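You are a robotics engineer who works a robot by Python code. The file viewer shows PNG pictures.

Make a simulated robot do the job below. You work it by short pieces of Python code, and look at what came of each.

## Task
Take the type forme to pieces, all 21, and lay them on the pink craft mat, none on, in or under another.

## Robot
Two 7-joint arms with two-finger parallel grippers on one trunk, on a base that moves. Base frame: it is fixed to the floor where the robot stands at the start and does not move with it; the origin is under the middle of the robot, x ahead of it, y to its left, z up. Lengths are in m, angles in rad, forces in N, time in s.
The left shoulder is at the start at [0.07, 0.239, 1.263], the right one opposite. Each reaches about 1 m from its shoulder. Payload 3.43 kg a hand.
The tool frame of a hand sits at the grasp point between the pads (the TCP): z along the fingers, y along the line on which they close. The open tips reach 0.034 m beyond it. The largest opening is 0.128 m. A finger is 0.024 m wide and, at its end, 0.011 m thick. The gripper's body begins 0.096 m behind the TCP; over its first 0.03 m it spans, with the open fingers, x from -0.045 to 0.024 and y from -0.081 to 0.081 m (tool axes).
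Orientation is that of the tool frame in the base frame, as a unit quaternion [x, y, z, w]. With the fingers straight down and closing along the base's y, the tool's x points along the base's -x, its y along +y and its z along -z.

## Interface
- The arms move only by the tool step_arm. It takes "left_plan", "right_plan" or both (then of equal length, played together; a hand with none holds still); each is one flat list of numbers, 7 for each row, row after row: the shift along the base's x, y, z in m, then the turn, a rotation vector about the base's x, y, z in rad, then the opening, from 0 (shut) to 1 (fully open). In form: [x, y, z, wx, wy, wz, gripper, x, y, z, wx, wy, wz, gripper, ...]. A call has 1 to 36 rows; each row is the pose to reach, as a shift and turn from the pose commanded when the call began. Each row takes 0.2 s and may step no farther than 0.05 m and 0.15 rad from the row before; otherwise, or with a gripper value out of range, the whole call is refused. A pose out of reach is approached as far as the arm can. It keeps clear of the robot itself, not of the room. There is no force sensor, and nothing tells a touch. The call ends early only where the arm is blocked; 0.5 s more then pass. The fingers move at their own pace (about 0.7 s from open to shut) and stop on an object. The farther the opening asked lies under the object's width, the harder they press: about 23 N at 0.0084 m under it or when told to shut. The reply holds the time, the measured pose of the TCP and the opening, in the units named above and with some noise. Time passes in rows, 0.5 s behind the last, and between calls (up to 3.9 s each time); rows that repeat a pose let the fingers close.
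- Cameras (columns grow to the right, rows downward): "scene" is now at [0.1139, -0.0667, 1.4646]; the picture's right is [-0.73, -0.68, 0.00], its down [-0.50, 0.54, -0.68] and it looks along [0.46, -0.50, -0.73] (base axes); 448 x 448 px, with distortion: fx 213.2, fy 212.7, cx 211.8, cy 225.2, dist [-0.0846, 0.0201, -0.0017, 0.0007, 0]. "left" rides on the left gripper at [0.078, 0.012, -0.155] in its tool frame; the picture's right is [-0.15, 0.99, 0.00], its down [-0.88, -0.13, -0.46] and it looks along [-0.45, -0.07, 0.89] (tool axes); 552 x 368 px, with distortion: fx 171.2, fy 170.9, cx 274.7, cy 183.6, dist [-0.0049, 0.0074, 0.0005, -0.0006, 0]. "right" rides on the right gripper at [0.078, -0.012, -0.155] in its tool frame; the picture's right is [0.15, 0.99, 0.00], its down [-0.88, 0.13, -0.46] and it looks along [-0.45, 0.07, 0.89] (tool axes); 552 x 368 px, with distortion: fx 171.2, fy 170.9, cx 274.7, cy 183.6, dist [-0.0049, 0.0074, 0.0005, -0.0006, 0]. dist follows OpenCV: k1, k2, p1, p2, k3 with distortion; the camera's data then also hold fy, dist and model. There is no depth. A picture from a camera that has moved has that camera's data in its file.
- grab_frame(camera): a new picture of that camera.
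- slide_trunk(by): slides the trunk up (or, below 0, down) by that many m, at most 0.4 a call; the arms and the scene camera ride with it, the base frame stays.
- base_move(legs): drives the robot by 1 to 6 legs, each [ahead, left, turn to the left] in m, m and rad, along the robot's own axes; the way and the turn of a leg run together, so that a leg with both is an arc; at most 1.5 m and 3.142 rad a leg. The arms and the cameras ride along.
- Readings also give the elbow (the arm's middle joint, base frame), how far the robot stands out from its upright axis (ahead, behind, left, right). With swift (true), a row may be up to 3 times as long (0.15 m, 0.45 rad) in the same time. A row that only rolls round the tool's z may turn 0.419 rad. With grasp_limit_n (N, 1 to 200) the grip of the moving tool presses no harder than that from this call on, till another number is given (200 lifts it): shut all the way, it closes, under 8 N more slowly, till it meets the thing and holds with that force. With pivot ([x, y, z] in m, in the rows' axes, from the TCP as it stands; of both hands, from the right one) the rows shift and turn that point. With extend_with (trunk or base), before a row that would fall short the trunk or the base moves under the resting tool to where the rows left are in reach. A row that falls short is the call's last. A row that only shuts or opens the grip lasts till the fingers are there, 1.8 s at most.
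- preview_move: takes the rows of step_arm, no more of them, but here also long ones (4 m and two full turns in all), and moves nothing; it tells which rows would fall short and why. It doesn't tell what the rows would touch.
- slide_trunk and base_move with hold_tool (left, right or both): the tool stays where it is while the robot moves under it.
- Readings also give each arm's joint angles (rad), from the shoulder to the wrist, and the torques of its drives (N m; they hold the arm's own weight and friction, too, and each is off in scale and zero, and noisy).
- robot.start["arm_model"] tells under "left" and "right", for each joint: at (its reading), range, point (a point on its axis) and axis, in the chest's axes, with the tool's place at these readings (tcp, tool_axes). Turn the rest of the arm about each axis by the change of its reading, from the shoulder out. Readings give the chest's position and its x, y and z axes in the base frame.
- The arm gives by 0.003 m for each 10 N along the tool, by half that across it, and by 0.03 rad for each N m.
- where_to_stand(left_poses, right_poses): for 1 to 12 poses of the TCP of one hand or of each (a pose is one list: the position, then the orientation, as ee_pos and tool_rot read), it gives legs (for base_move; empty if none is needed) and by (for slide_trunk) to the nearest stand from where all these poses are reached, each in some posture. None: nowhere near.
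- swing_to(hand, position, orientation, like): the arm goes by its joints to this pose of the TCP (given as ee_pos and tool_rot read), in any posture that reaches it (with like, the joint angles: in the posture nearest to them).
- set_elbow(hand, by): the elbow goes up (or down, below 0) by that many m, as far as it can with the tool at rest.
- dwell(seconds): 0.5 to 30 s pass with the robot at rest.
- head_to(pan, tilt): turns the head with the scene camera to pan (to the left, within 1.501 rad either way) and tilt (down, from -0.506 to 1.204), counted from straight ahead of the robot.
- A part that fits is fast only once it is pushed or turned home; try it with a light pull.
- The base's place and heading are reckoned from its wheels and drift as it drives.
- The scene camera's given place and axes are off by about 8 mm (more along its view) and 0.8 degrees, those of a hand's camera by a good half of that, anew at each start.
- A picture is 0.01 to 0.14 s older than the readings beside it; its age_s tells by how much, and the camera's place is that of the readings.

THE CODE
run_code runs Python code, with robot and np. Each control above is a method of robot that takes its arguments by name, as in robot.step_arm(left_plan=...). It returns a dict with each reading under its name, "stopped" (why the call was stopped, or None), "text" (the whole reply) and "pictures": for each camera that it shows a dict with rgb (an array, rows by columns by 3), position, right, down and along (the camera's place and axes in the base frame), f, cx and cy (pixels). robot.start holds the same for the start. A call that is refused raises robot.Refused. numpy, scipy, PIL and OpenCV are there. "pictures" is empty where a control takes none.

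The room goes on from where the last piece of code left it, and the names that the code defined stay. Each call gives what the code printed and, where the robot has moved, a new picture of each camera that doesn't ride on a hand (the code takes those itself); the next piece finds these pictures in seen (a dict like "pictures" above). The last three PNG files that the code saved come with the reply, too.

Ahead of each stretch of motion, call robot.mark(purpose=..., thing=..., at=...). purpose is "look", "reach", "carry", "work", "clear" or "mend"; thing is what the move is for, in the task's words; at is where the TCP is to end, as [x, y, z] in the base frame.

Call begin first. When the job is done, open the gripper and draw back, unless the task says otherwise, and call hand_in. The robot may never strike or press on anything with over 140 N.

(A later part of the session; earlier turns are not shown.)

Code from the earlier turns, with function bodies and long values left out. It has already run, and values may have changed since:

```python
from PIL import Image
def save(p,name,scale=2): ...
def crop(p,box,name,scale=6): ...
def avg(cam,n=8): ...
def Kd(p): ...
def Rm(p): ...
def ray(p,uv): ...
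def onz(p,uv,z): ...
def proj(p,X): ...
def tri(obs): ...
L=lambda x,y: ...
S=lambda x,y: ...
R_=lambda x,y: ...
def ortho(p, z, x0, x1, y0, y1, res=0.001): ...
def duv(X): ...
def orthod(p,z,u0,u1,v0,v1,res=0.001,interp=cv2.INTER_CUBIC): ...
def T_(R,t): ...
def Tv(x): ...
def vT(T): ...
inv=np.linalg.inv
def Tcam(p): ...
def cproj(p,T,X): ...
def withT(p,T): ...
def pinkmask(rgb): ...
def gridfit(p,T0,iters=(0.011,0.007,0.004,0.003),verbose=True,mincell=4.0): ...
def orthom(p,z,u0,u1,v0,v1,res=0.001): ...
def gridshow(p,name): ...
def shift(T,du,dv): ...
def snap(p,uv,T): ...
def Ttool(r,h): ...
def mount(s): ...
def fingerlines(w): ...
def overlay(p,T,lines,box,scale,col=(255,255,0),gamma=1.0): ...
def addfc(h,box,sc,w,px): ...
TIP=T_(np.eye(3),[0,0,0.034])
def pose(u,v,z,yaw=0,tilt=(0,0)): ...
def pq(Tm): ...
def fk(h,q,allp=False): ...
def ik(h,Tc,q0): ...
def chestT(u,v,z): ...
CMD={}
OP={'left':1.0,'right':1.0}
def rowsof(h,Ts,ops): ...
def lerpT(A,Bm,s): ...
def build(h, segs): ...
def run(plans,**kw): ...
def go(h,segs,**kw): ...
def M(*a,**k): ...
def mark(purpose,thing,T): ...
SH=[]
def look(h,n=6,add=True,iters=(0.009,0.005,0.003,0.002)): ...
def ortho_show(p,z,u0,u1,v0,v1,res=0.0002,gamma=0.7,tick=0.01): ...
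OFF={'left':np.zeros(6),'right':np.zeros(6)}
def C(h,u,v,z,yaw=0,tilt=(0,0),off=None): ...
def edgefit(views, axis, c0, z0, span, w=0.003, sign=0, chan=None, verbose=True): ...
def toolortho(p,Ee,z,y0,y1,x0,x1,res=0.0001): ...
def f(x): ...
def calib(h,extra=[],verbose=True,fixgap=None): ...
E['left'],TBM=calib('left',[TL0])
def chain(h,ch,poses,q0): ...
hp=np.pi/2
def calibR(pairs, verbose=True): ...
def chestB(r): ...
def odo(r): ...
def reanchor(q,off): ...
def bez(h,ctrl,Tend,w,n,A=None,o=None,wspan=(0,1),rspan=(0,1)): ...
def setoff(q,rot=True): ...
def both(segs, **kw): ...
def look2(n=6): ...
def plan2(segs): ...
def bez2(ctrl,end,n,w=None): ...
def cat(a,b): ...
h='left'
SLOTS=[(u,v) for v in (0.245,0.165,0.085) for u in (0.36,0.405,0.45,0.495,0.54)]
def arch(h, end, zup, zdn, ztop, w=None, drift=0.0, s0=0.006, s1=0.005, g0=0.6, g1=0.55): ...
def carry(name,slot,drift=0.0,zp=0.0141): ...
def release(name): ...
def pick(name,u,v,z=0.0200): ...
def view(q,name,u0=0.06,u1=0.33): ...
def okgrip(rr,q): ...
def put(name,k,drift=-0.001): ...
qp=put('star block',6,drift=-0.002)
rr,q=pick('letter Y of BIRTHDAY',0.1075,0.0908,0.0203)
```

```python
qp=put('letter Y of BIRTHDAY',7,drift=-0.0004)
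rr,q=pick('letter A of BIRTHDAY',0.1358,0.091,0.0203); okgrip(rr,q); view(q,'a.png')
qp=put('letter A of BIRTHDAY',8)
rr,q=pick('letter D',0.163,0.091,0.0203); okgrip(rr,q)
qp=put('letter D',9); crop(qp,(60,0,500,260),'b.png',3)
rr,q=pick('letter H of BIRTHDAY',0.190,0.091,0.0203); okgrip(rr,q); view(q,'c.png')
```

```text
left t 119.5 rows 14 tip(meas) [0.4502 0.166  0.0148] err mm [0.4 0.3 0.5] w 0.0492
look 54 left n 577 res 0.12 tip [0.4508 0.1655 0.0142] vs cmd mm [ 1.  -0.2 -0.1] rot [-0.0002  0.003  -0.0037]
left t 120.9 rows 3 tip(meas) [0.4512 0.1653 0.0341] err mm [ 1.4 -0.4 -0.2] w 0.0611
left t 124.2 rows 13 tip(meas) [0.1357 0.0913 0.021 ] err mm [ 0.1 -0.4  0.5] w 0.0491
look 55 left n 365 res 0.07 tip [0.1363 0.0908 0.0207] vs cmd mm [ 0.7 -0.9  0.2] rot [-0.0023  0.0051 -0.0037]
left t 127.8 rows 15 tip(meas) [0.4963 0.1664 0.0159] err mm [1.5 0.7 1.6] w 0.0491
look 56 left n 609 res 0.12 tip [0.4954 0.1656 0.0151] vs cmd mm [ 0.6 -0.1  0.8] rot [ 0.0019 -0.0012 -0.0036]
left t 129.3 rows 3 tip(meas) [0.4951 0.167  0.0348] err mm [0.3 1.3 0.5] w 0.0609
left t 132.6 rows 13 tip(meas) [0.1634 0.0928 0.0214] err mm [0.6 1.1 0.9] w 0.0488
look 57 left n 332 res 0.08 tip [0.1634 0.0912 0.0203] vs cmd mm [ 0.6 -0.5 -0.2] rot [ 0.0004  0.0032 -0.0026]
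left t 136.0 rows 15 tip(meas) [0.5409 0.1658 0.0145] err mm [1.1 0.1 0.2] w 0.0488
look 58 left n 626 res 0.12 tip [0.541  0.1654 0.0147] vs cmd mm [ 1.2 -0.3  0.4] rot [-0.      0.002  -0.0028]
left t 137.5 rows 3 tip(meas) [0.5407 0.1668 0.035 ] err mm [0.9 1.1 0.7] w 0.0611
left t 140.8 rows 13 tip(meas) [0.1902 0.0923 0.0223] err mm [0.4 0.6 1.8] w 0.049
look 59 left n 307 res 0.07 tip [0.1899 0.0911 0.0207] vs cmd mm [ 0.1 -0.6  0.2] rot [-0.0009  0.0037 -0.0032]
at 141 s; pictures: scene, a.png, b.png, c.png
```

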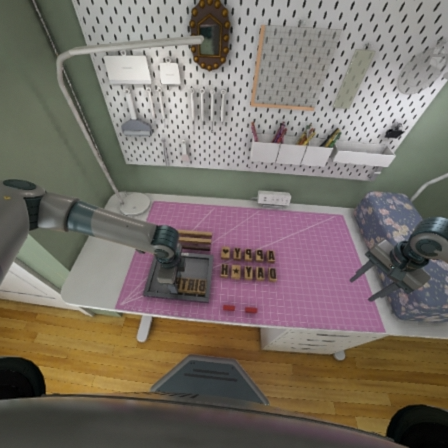

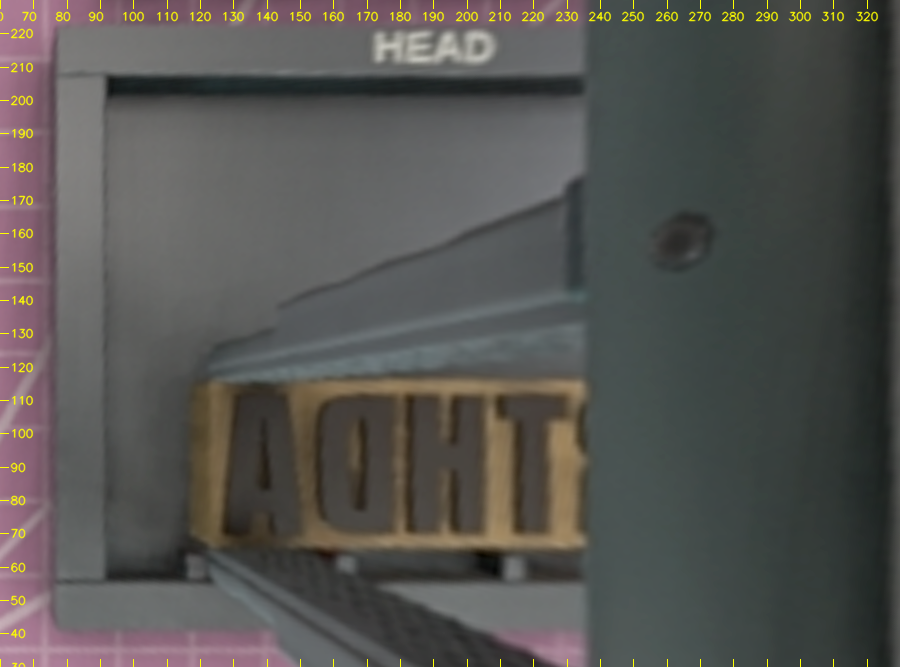

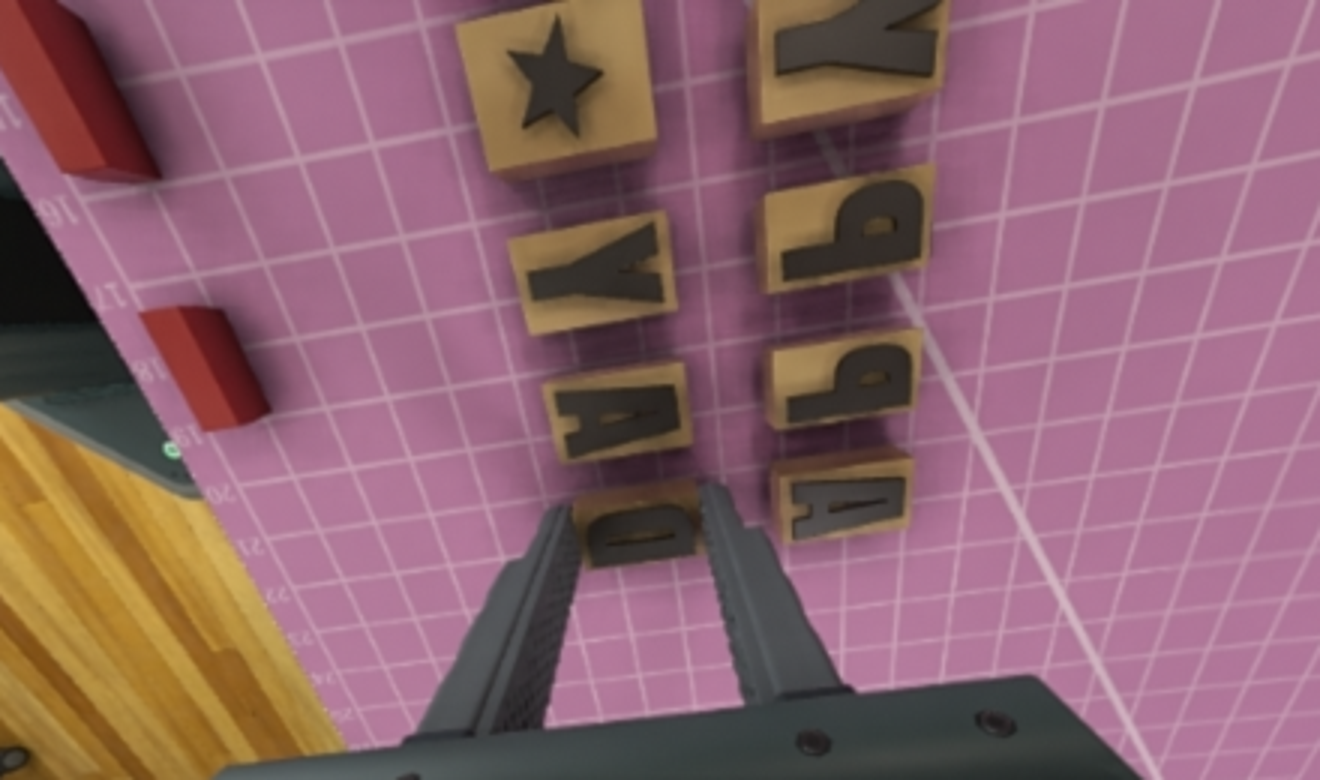

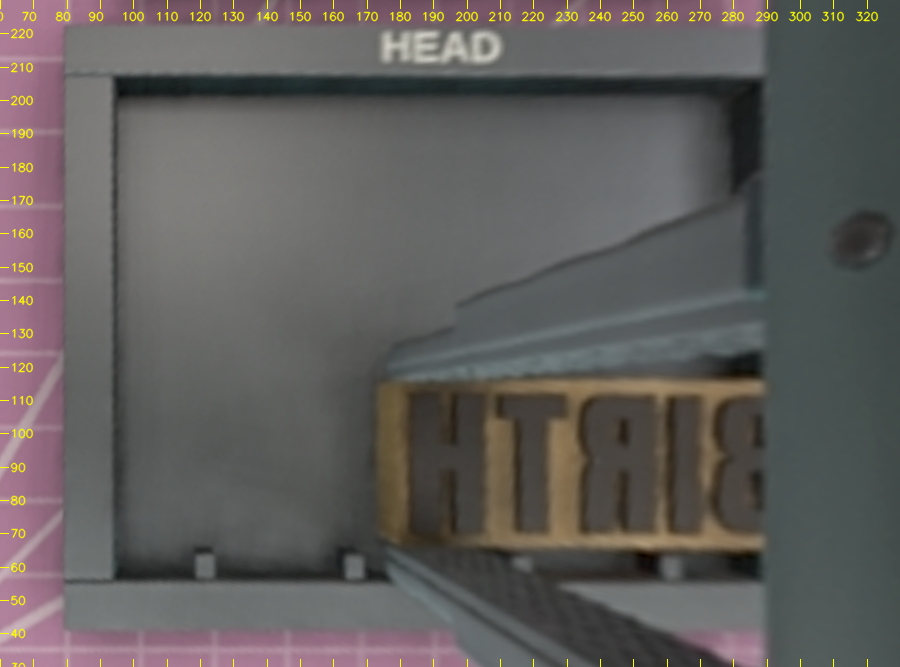

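```python
qp=put('letter H of BIRTHDAY',10)
rr,q=pick('letter T',0.2142,0.091,0.0203); okgrip(rr,q); view(q,'a.png')
qp=put('letter T',11)
rr,q=pick('letter R',0.2405,0.091,0.0203); okgrip(rr,q)
qp=put('letter R',12); crop(qp,(60,0,500,260),'b.png',3)
rr,q=pick('letter I',0.2545,0.091,0.0203); okgrip(rr,q); view(q,'c.png')
```

```text
left t 143.4 rows 10 tip(meas) [0.3603 0.0864 0.0144] err mm [0.5 0.7 0.1] w 0.049
look 60 left n 427 res 0.07 tip [0.3606 0.0855 0.0151] vs cmd mm [ 0.8 -0.2  0.8] rot [ 0.0024 -0.0012 -0.0039]
left t 144.7 rows 3 tip(meas) [0.36   0.0853 0.0353] err mm [ 0.2 -0.4  1. ] w 0.0609
left t 147.1 rows 9 tip(meas) [0.2147 0.092  0.0218] err mm [0.7 0.3 1.3] w 0.0489
look 61 left n 295 res 0.05 tip [0.2141 0.0911 0.0211] vs cmd mm [ 0.1 -0.6  0.6] rot [ 0.0003  0.0015 -0.0033]
left t 149.9 rows 11 tip(meas) [0.4054 0.0853 0.016 ] err mm [ 0.6 -0.4  1.7] w 0.0489
look 62 left n 452 res 0.08 tip [0.4054 0.0858 0.0153] vs cmd mm [0.6 0.1 1. ] rot [-0.001  -0.0008 -0.0041]
left t 151.3 rows 3 tip(meas) [0.4046 0.0864 0.035 ] err mm [-0.2  0.7  0.7] w 0.0608
left t 153.8 rows 9 tip(meas) [0.2412 0.0915 0.0214] err mm [ 0.9 -0.2  0.9] w 0.0489
look 63 left n 320 res 0.05 tip [0.2406 0.0916 0.0212] vs cmd mm [ 0.3 -0.1  0.7] rot [-0.0034  0.0024 -0.0044]
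left t 156.4 rows 11 tip(meas) [0.4495 0.0855 0.016 ] err mm [-0.3 -0.2  1.7] w 0.0489
look 64 left n 435 res 0.09 tip [0.4496 0.0849 0.0146] vs cmd mm [-0.2 -0.8  0.3] rot [-0.0044  0.0022 -0.0053]
left t 157.8 rows 3 tip(meas) [0.4509 0.0851 0.0338] err mm [ 1.1 -0.6 -0.5] w 0.0611
left t 160.4 rows 10 tip(meas) [0.2547 0.0921 0.0203] err mm [ 0.4  0.4 -0.2] w 0.039
look 65 left n 313 res 0.05 tip [0.254  0.0914 0.0198] vs cmd mm [-0.3 -0.3 -0.7] rot [-0.003   0.0029 -0.0045]
Traceback (most recent call last):
  File "code54", line 7, in <module>
    rr,q=pick('letter I',0.2545,0.091,0.0203); okgrip(rr,q); view(q,'c.png')
                                               ~~~~~~^^^^^^
  File "code50", line 4, in okgrip
    assert 0.047<w<0.0515 and z<0.0215 and not rr['stopped'],('bad grip',w,z)
           ^^^^^^^^^^^^^^^^^^^^^^^^^^^^^^^^^^^^^^^^^^^^^^^^^
AssertionError: ('bad grip', 0.039, np.float64(0.01976344067873584))
at 160 s; pictures: scene, a.png, b.png
```

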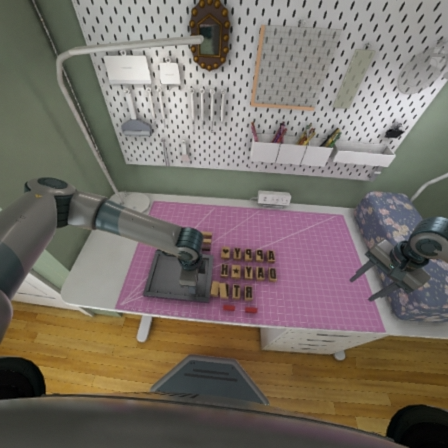

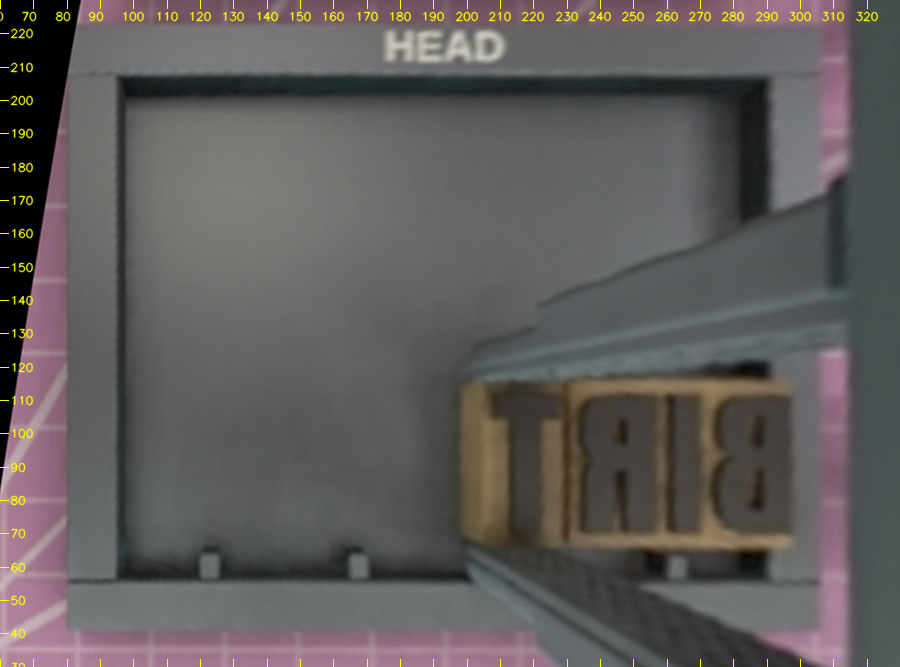

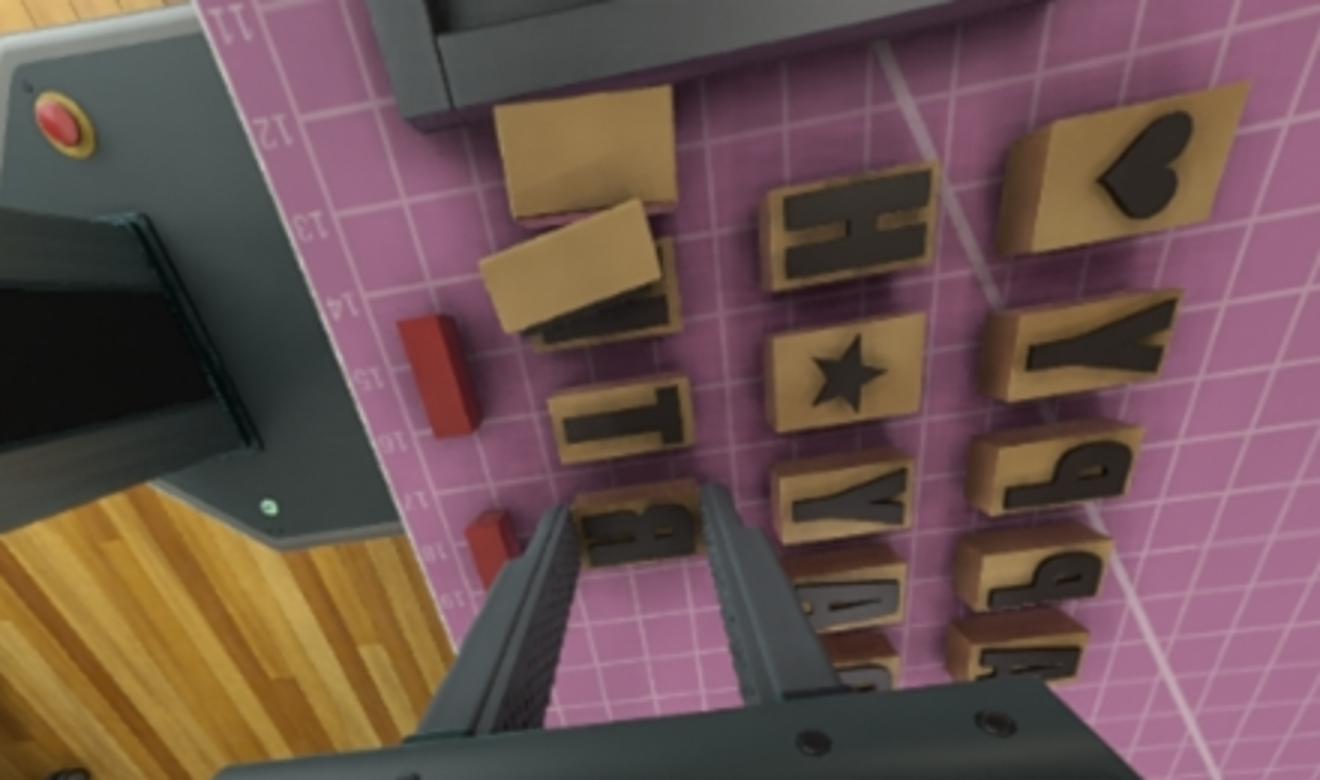

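```python
view(SH[63],'a.png',0.12,0.39)
q=look('left',10); crop(q,(140,100,440,270),'b.png',5)
Image.fromarray(np.hstack([ortho_show(SH[64],z_,0.30,0.44,0.0,0.15,0.0002,0.8) for z_ in (0.0225,0.036)])).save('c.png')
print(SH[64]['position'],q['position'])
```

```text
look 66 left n 312 res 0.05 tip [0.254  0.0914 0.0198] vs cmd mm [-0.3 -0.3 -0.7] rot [-0.0029  0.003  -0.0045]
[0.3695 0.1018 0.2058] [0.174 0.108 0.211]
at 160 s; pictures: a.png, b.png, c.png
```

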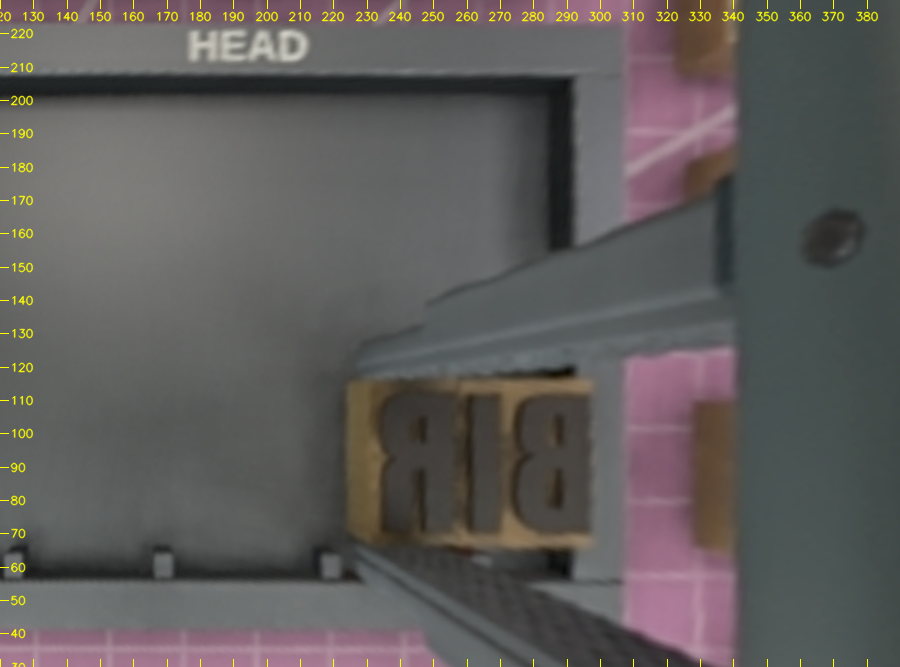

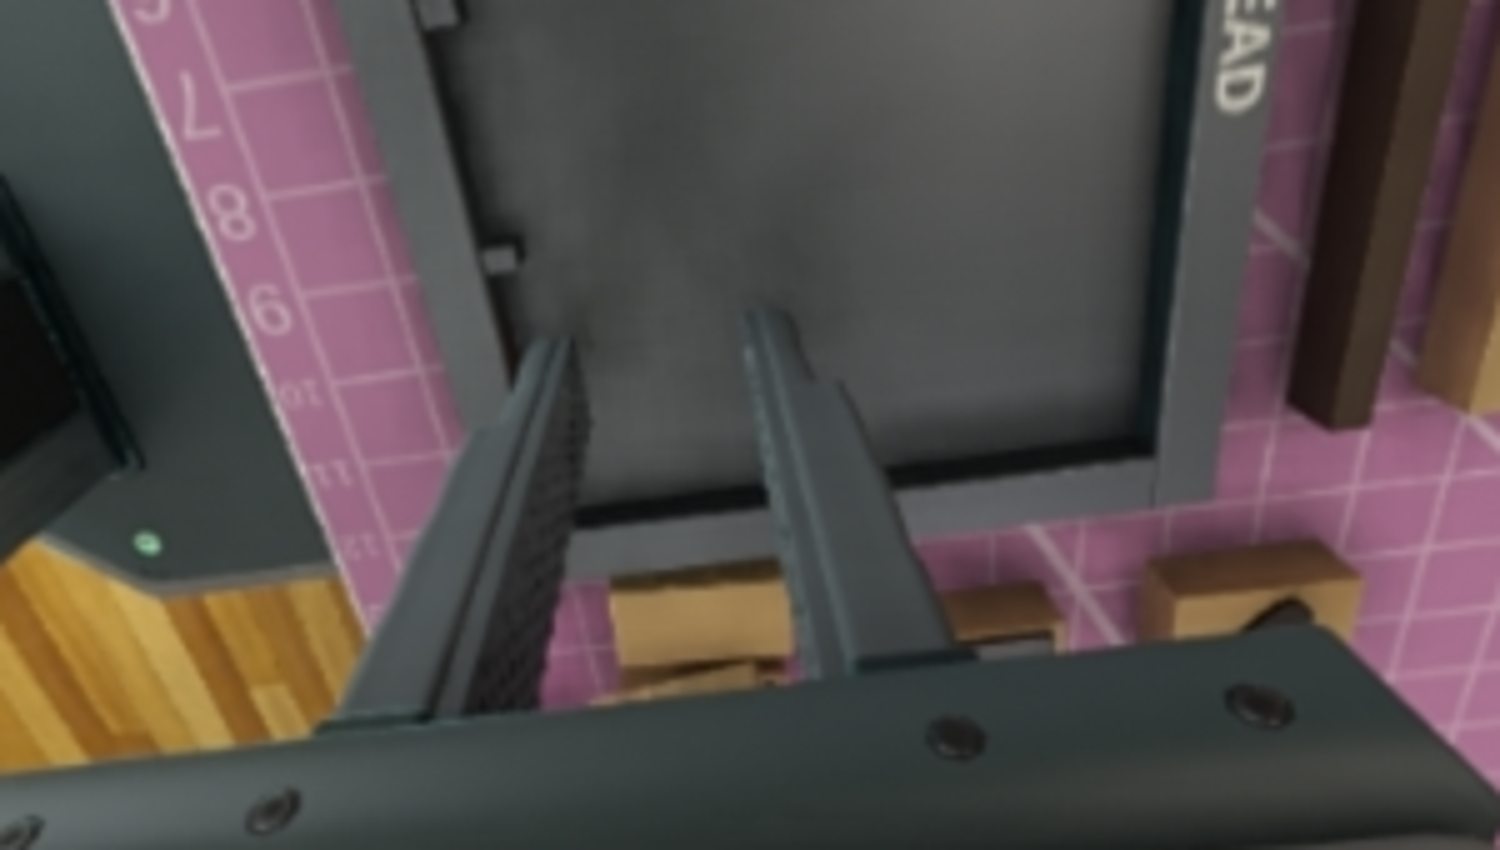

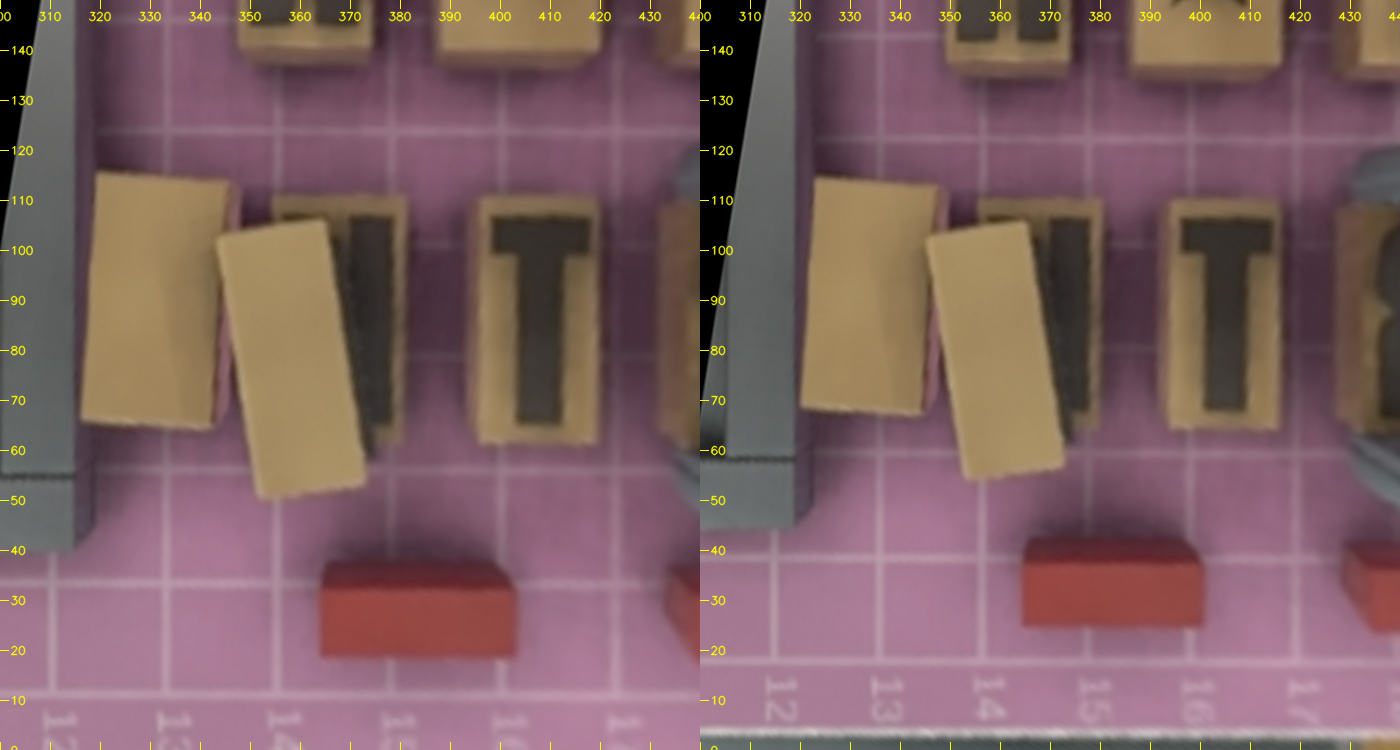

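```python
OFF[h]=np.array([0.0003,-0.0003,0.0002,-0.001,0.002,-0.004])
mark('mend','letter I lying on H',M(0.359,0.0797,0.0265,-hp+0.154))
pl={h:bez(h,[(0.254,0.091,0.075),(0.34,0.08,0.085)],C(h,0.359,0.0797,0.052,-hp+0.154),0.063,8,wspan=(0.2,0.7))}
rr=run(pl); q=look(h,8)
crop(q,(180,90,420,260),'a.png',5.5)
Image.fromarray(np.hstack([ortho_show(k,0.0345,0.30,0.44,0.0,0.15,0.0002,0.8) for k in (SH[64],q)])).save('b.png')
print(q['position'])
```

```text
left t 162.5 rows 8 tip(meas) [0.3601 0.0798 0.0522] err mm [ 1.4 -0.2  0.4] w 0.063
look 67 left n 435 res 0.05 tip [0.3589 0.0805 0.0522] vs cmd mm [0.2 0.5 0.4] rot [-0.0041 -0.0012 -0.0049]
[0.2763 0.0838 0.243 ]
at 163 s; pictures: scene, a.png, b.png
```

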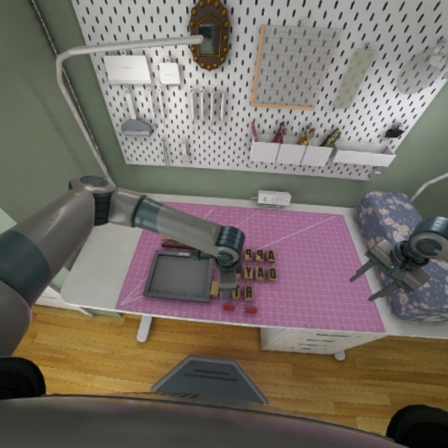

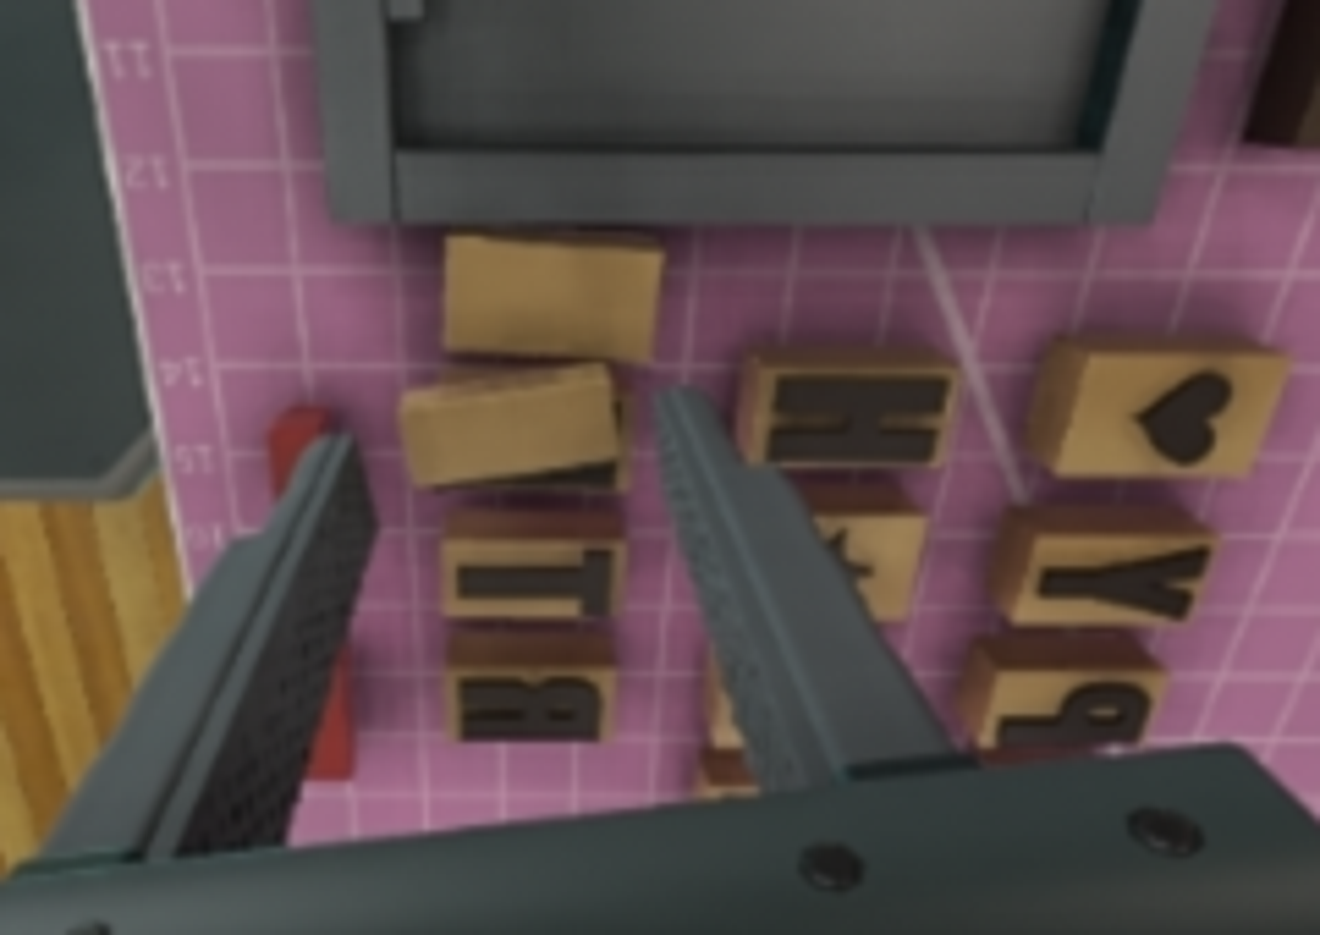

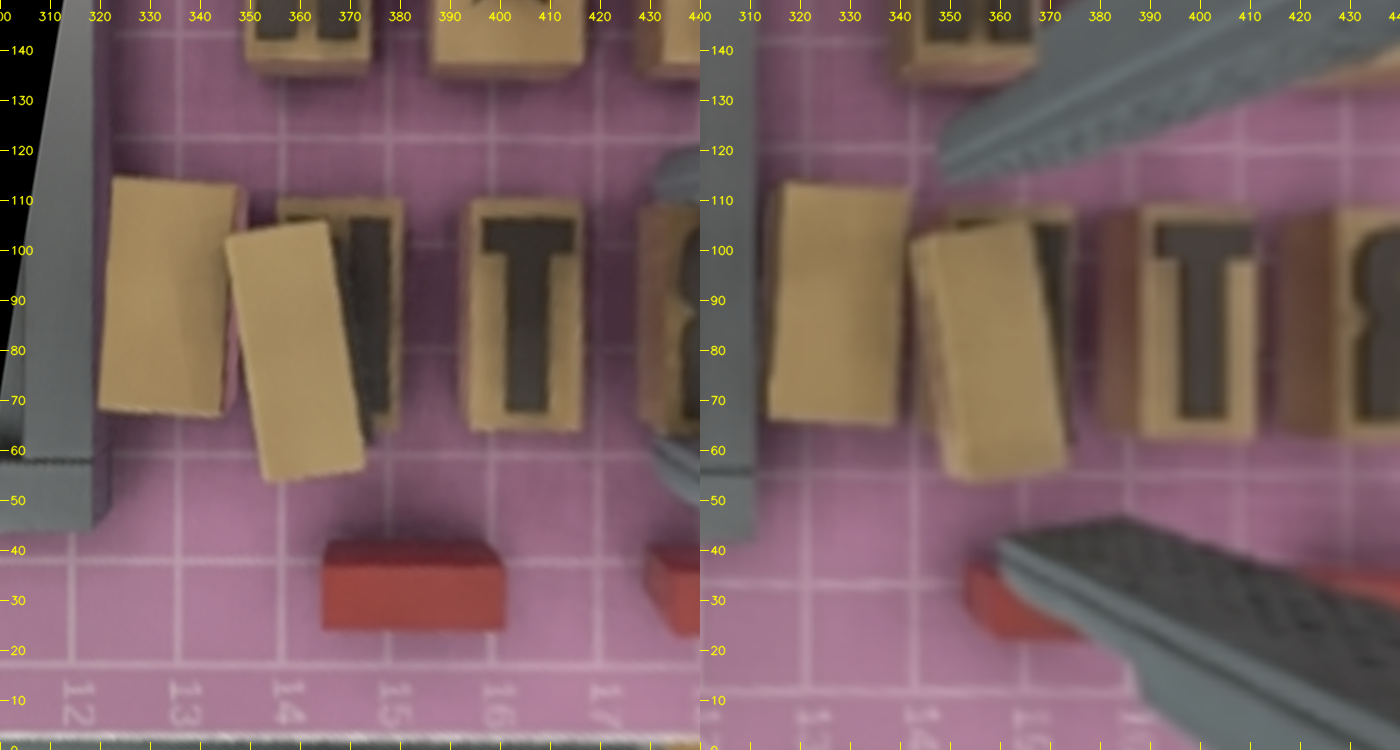

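```python
setoff(q,False)
rr=go(h,[(C(h,0.3594,0.0797,0.0268,-hp+0.154),None,4,True),(None,0.039,1)])
q=look(h,4); crop(q,(180,90,420,260),'a.png',5.5)
```

```text
left t 164.2 rows 5 tip(meas) [0.36   0.0789 0.0268] err mm [ 0.8 -0.4  0.3] w 0.0489
look 68 left n 366 res 0.05 tip [0.3596 0.0789 0.0265] vs cmd mm [ 0.4 -0.4  0. ] rot [ 0.0033  0.0005 -0.0057]
at 164 s; pictures: scene, a.png
```

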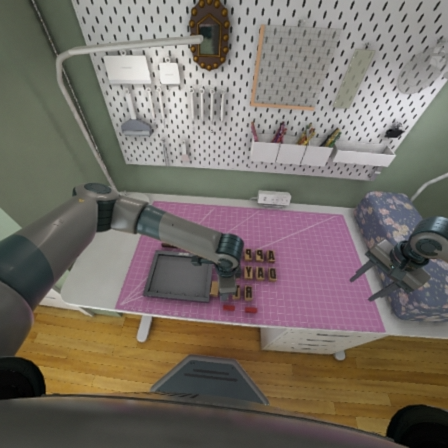

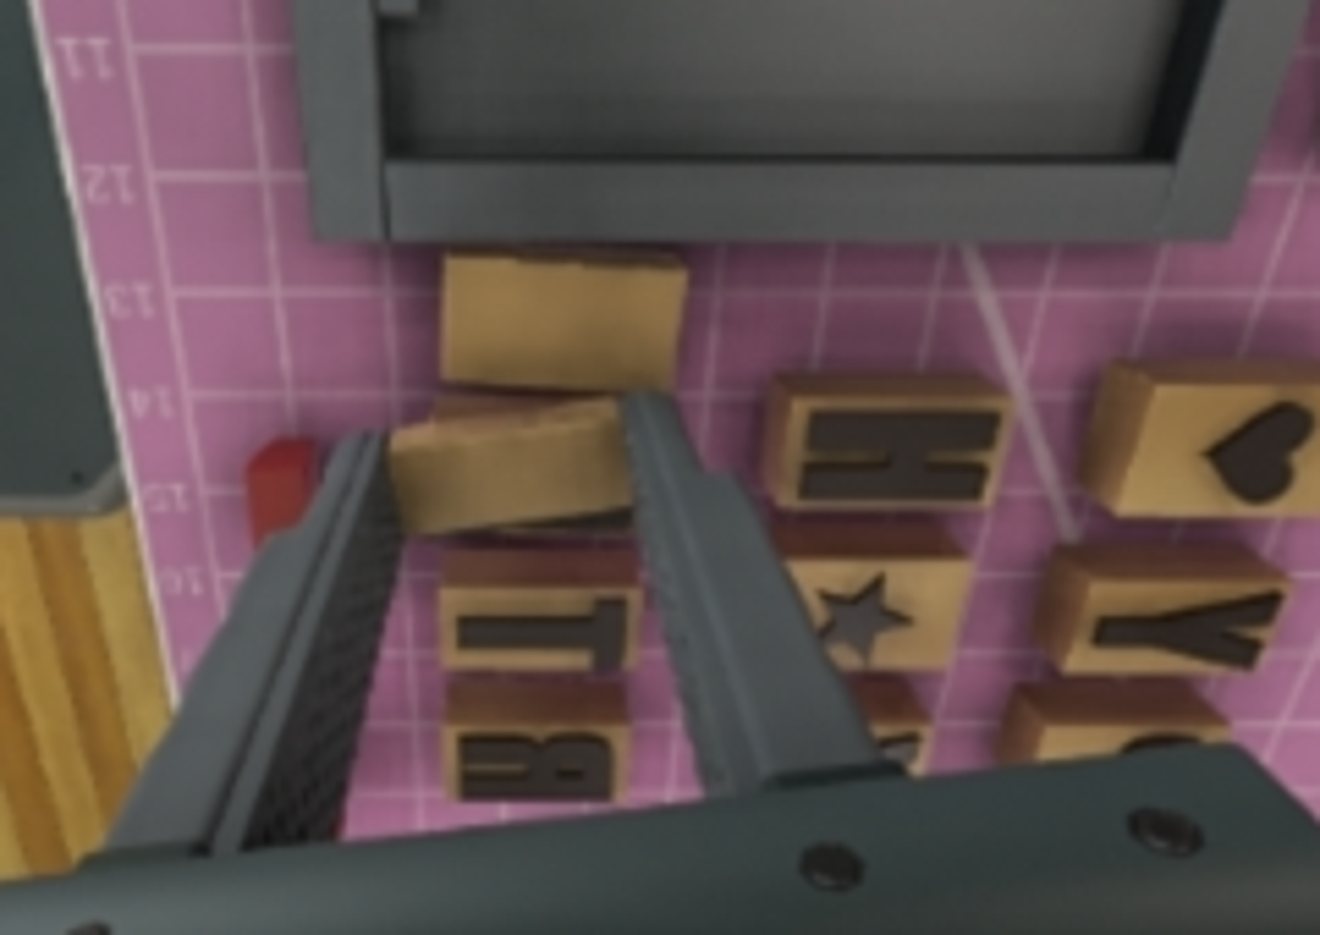

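```python
mark('mend','letter I',M(0.497,0.085,0.0043,-hp))
rr=run({h:arch(h,(0.497,0.085,0.0044),0.055,0.045,0.07,g0=0.45,g1=0.45)})
qp=look(h,4,add=False); crop(qp,(60,0,500,260),'a.png',3)
assert 0.047<rr['left_width']<0.0515 and (qp['tool']@TIP)[2,3]<0.0065
mark('clear','letter I',M(0.497,0.085,0.036,-hp))
rr=go(h,[(None,0.061,1),(C(h,0.497,0.085,0.036,-hp),None,3)])
mark('mend','letter B',M(0.333,0.0896,0.0135,-hp-0.052))
rr=run({h:bez(h,[(0.497,0.085,0.07),(0.333,0.0896,0.075)],C(h,0.333,0.0896,0.04,-hp-0.052),0.062,8)})
q=look(h,6); crop(q,(180,90,420,260),'b.png',5.5)
Image.fromarray(ortho_show(q,0.0225,0.28,0.44,0.0,0.15,0.0002,0.8)).save('c.png')
```

```text
left t 166.9 rows 11 tip(meas) [0.4973 0.0849 0.0045] err mm [0.5 0.3 0.4] w 0.0489
look 69 left n 426 res 0.09 tip [0.4971 0.0844 0.0033] vs cmd mm [ 0.3 -0.2 -0.7] rot [ 0.0015  0.0027 -0.004 ]
left t 168.4 rows 4 tip(meas) [0.4967 0.085  0.0351] err mm [-0.1  0.4 -0.6] w 0.061
left t 170.4 rows 8 tip(meas) [0.334  0.0896 0.0395] err mm [ 1.3  0.4 -0.2] w 0.061
look 70 left n 446 res 0.06 tip [0.3328 0.0885 0.0397] vs cmd mm [ 0.  -0.6  0. ] rot [-0.0016 -0.0023  0.0015]
at 170 s; pictures: scene, a.png, b.png, c.png
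```

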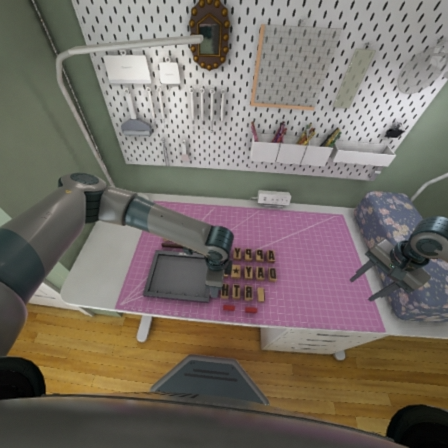

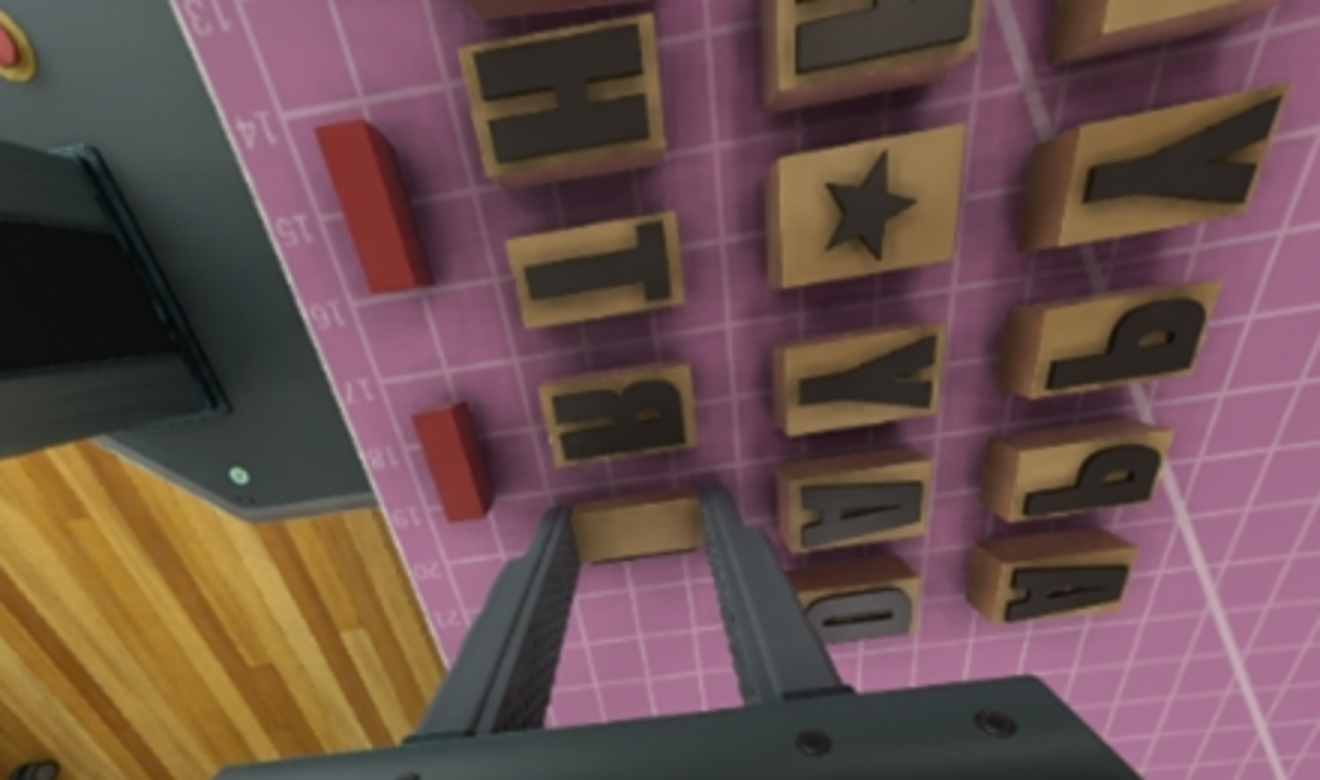

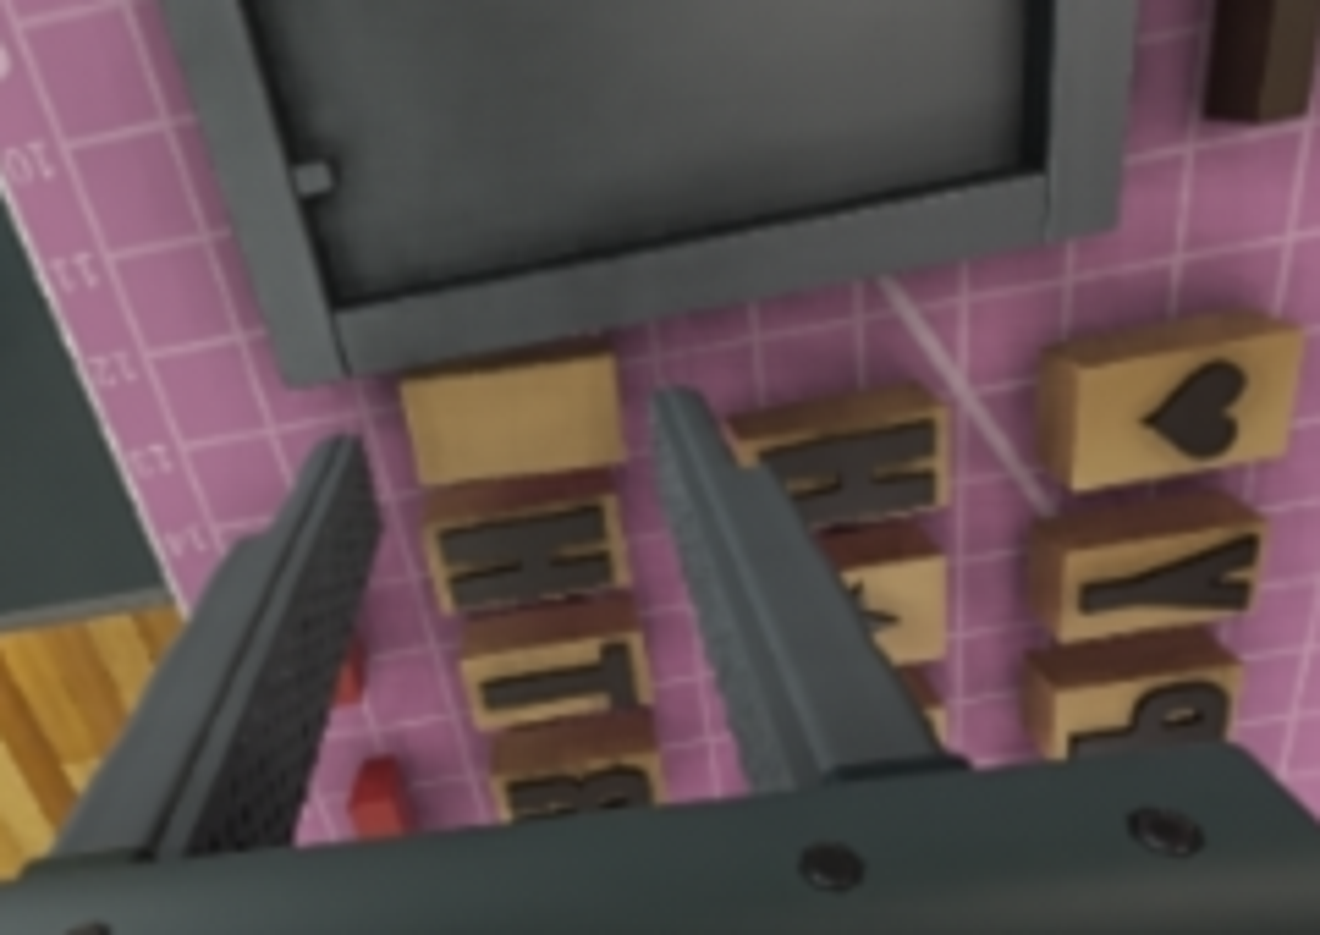

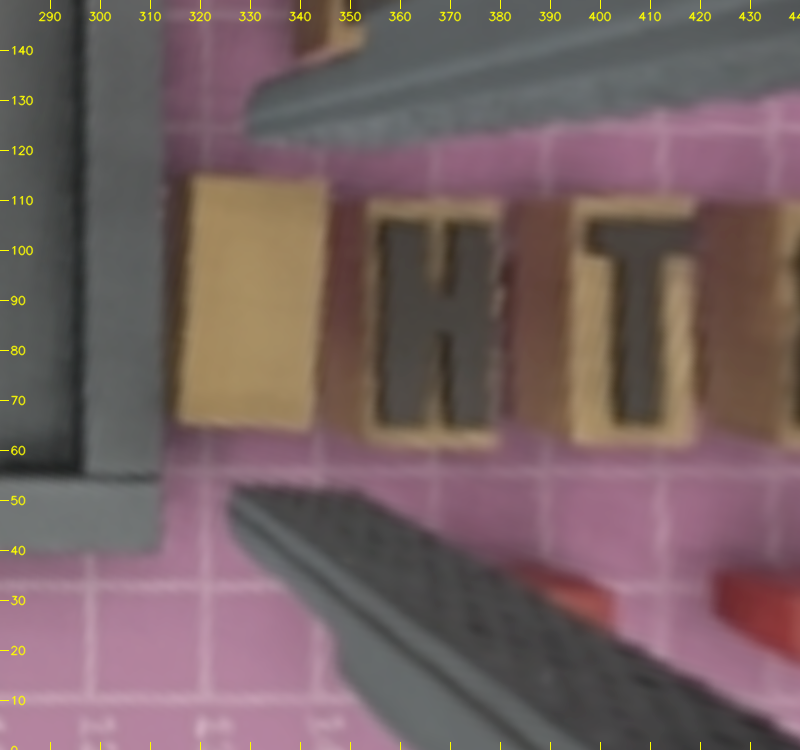

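```python
setoff(q)
rr=go(h,[(C(h,0.3328,0.0896,0.0135,-hp-0.052),None,4,True),(None,0.039,1)])
q=look(h,4); okgrip(rr,q); crop(q,(180,90,420,260),'a.png',5)
zb=(q['tool']@TIP)[2,3]
OFF[h]=np.array([0.0004,-0.0003,-0.0003,0.0,0.001,-0.003])
mark('mend','letter B',M(0.543,0.085,zb,-hp))
lift=build(h,[(TBM@T_(np.eye(3),[0.001,0,0.03])@inv(TBM)@CMD[h],None,3)])
keep=CMD[h].copy(); CMD[h]=lift[0][-1]
ar=arch(h,(0.543,0.085,zb),0.056,0.048,0.074,s0=0.014,g0=0.45,g1=0.45); CMD[h]=keep
rr=run({h:(lift[0]+ar[0],lift[1]+ar[1])})
qp=look(h,4,add=False); crop(qp,(60,0,500,260),'b.png',3)
```

```text
left t 172.0 rows 5 tip(meas) [0.333  0.0895 0.0144] err mm [ 0.2 -0.7  0.9] w 0.0489
look 71 left n 381 res 0.06 tip [0.3329 0.0896 0.0141] vs cmd mm [ 0.1 -0.6  0.7] rot [ 0.0029  0.005  -0.0022]
left t 175.3 rows 14 tip(meas) [0.5452 0.0856 0.0145] err mm [2.6 0.3 0. ] w 0.0489
look 72 left n 521 res 0.09 tip [0.5433 0.0846 0.0142] vs cmd mm [ 0.7 -0.7 -0.3] rot [-0.0023  0.0024 -0.0023]
at 175 s; pictures: scene, a.png, b.png
```

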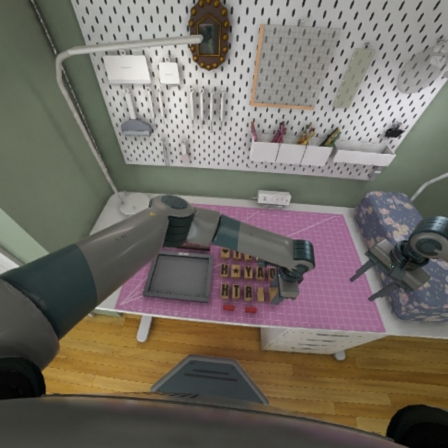

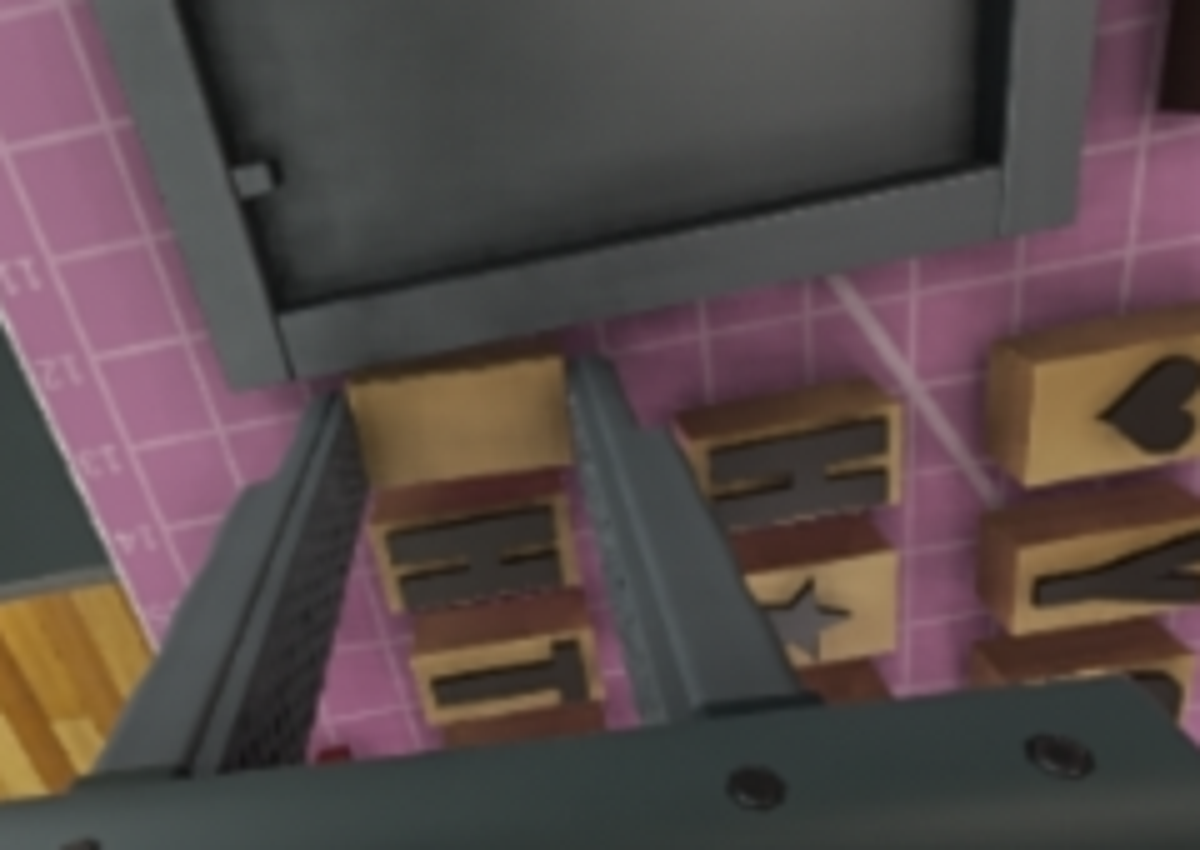

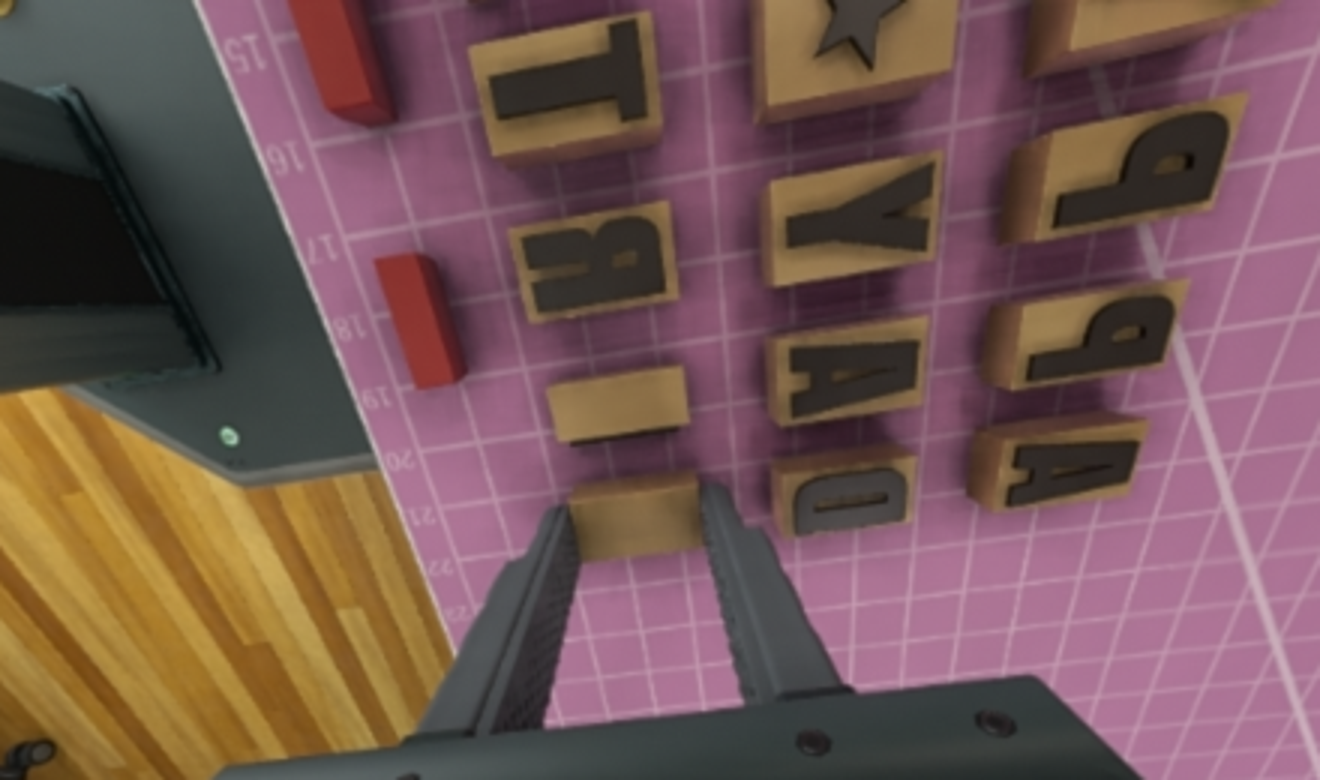

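```python
mark('clear','letter B',M(0.36,0.13,0.25,-hp))
a1=build(h,[(None,0.061,1),(C(h,0.543,0.085,0.045,-hp),None,2)])
a2=bez(h,[(0.543,0.085,0.16)],C(h,0.36,0.13,0.25,-hp),0.128,9,A=a1[0][-1],o=a1[1][-1],wspan=(0.1,0.7))
pl={h:(a1[0]+a2[0],a1[1]+a2[1])}
pl['right']=([CMD['right']]*len(pl[h][0]),list(np.linspace(OP['right'],1.0,len(pl[h][0]))))
rr=run(pl)
q=look(h,10,add=False); save(q,'a.png',2.5)
Image.fromarray(ortho_show(q,0.02,-0.03,0.65,-0.04,0.40,0.0005,0.9,tick=0.05)).save('b.png')
ps=avg('scene',6); crop(ps,(110,190,330,330),'c.png',6)
```

```text
left t 178.9 rows 13 tip(meas) [0.3607 0.1294 0.2494] err mm [ 1.1 -0.9 -0.9] w 0.1281
right t 178.9 rows 13 tip(meas) [0.781  0.0688 0.1499] err mm [ 1.5 -1.8 -1.2] w 0.1278
look 73 left n 703 res 0.04 tip [0.3597 0.13   0.2502] vs cmd mm [ 0.1 -0.3 -0.1] rot [-0.0024  0.0002 -0.0012]
at 179 s; pictures: scene, a.png, b.png, c.png
```

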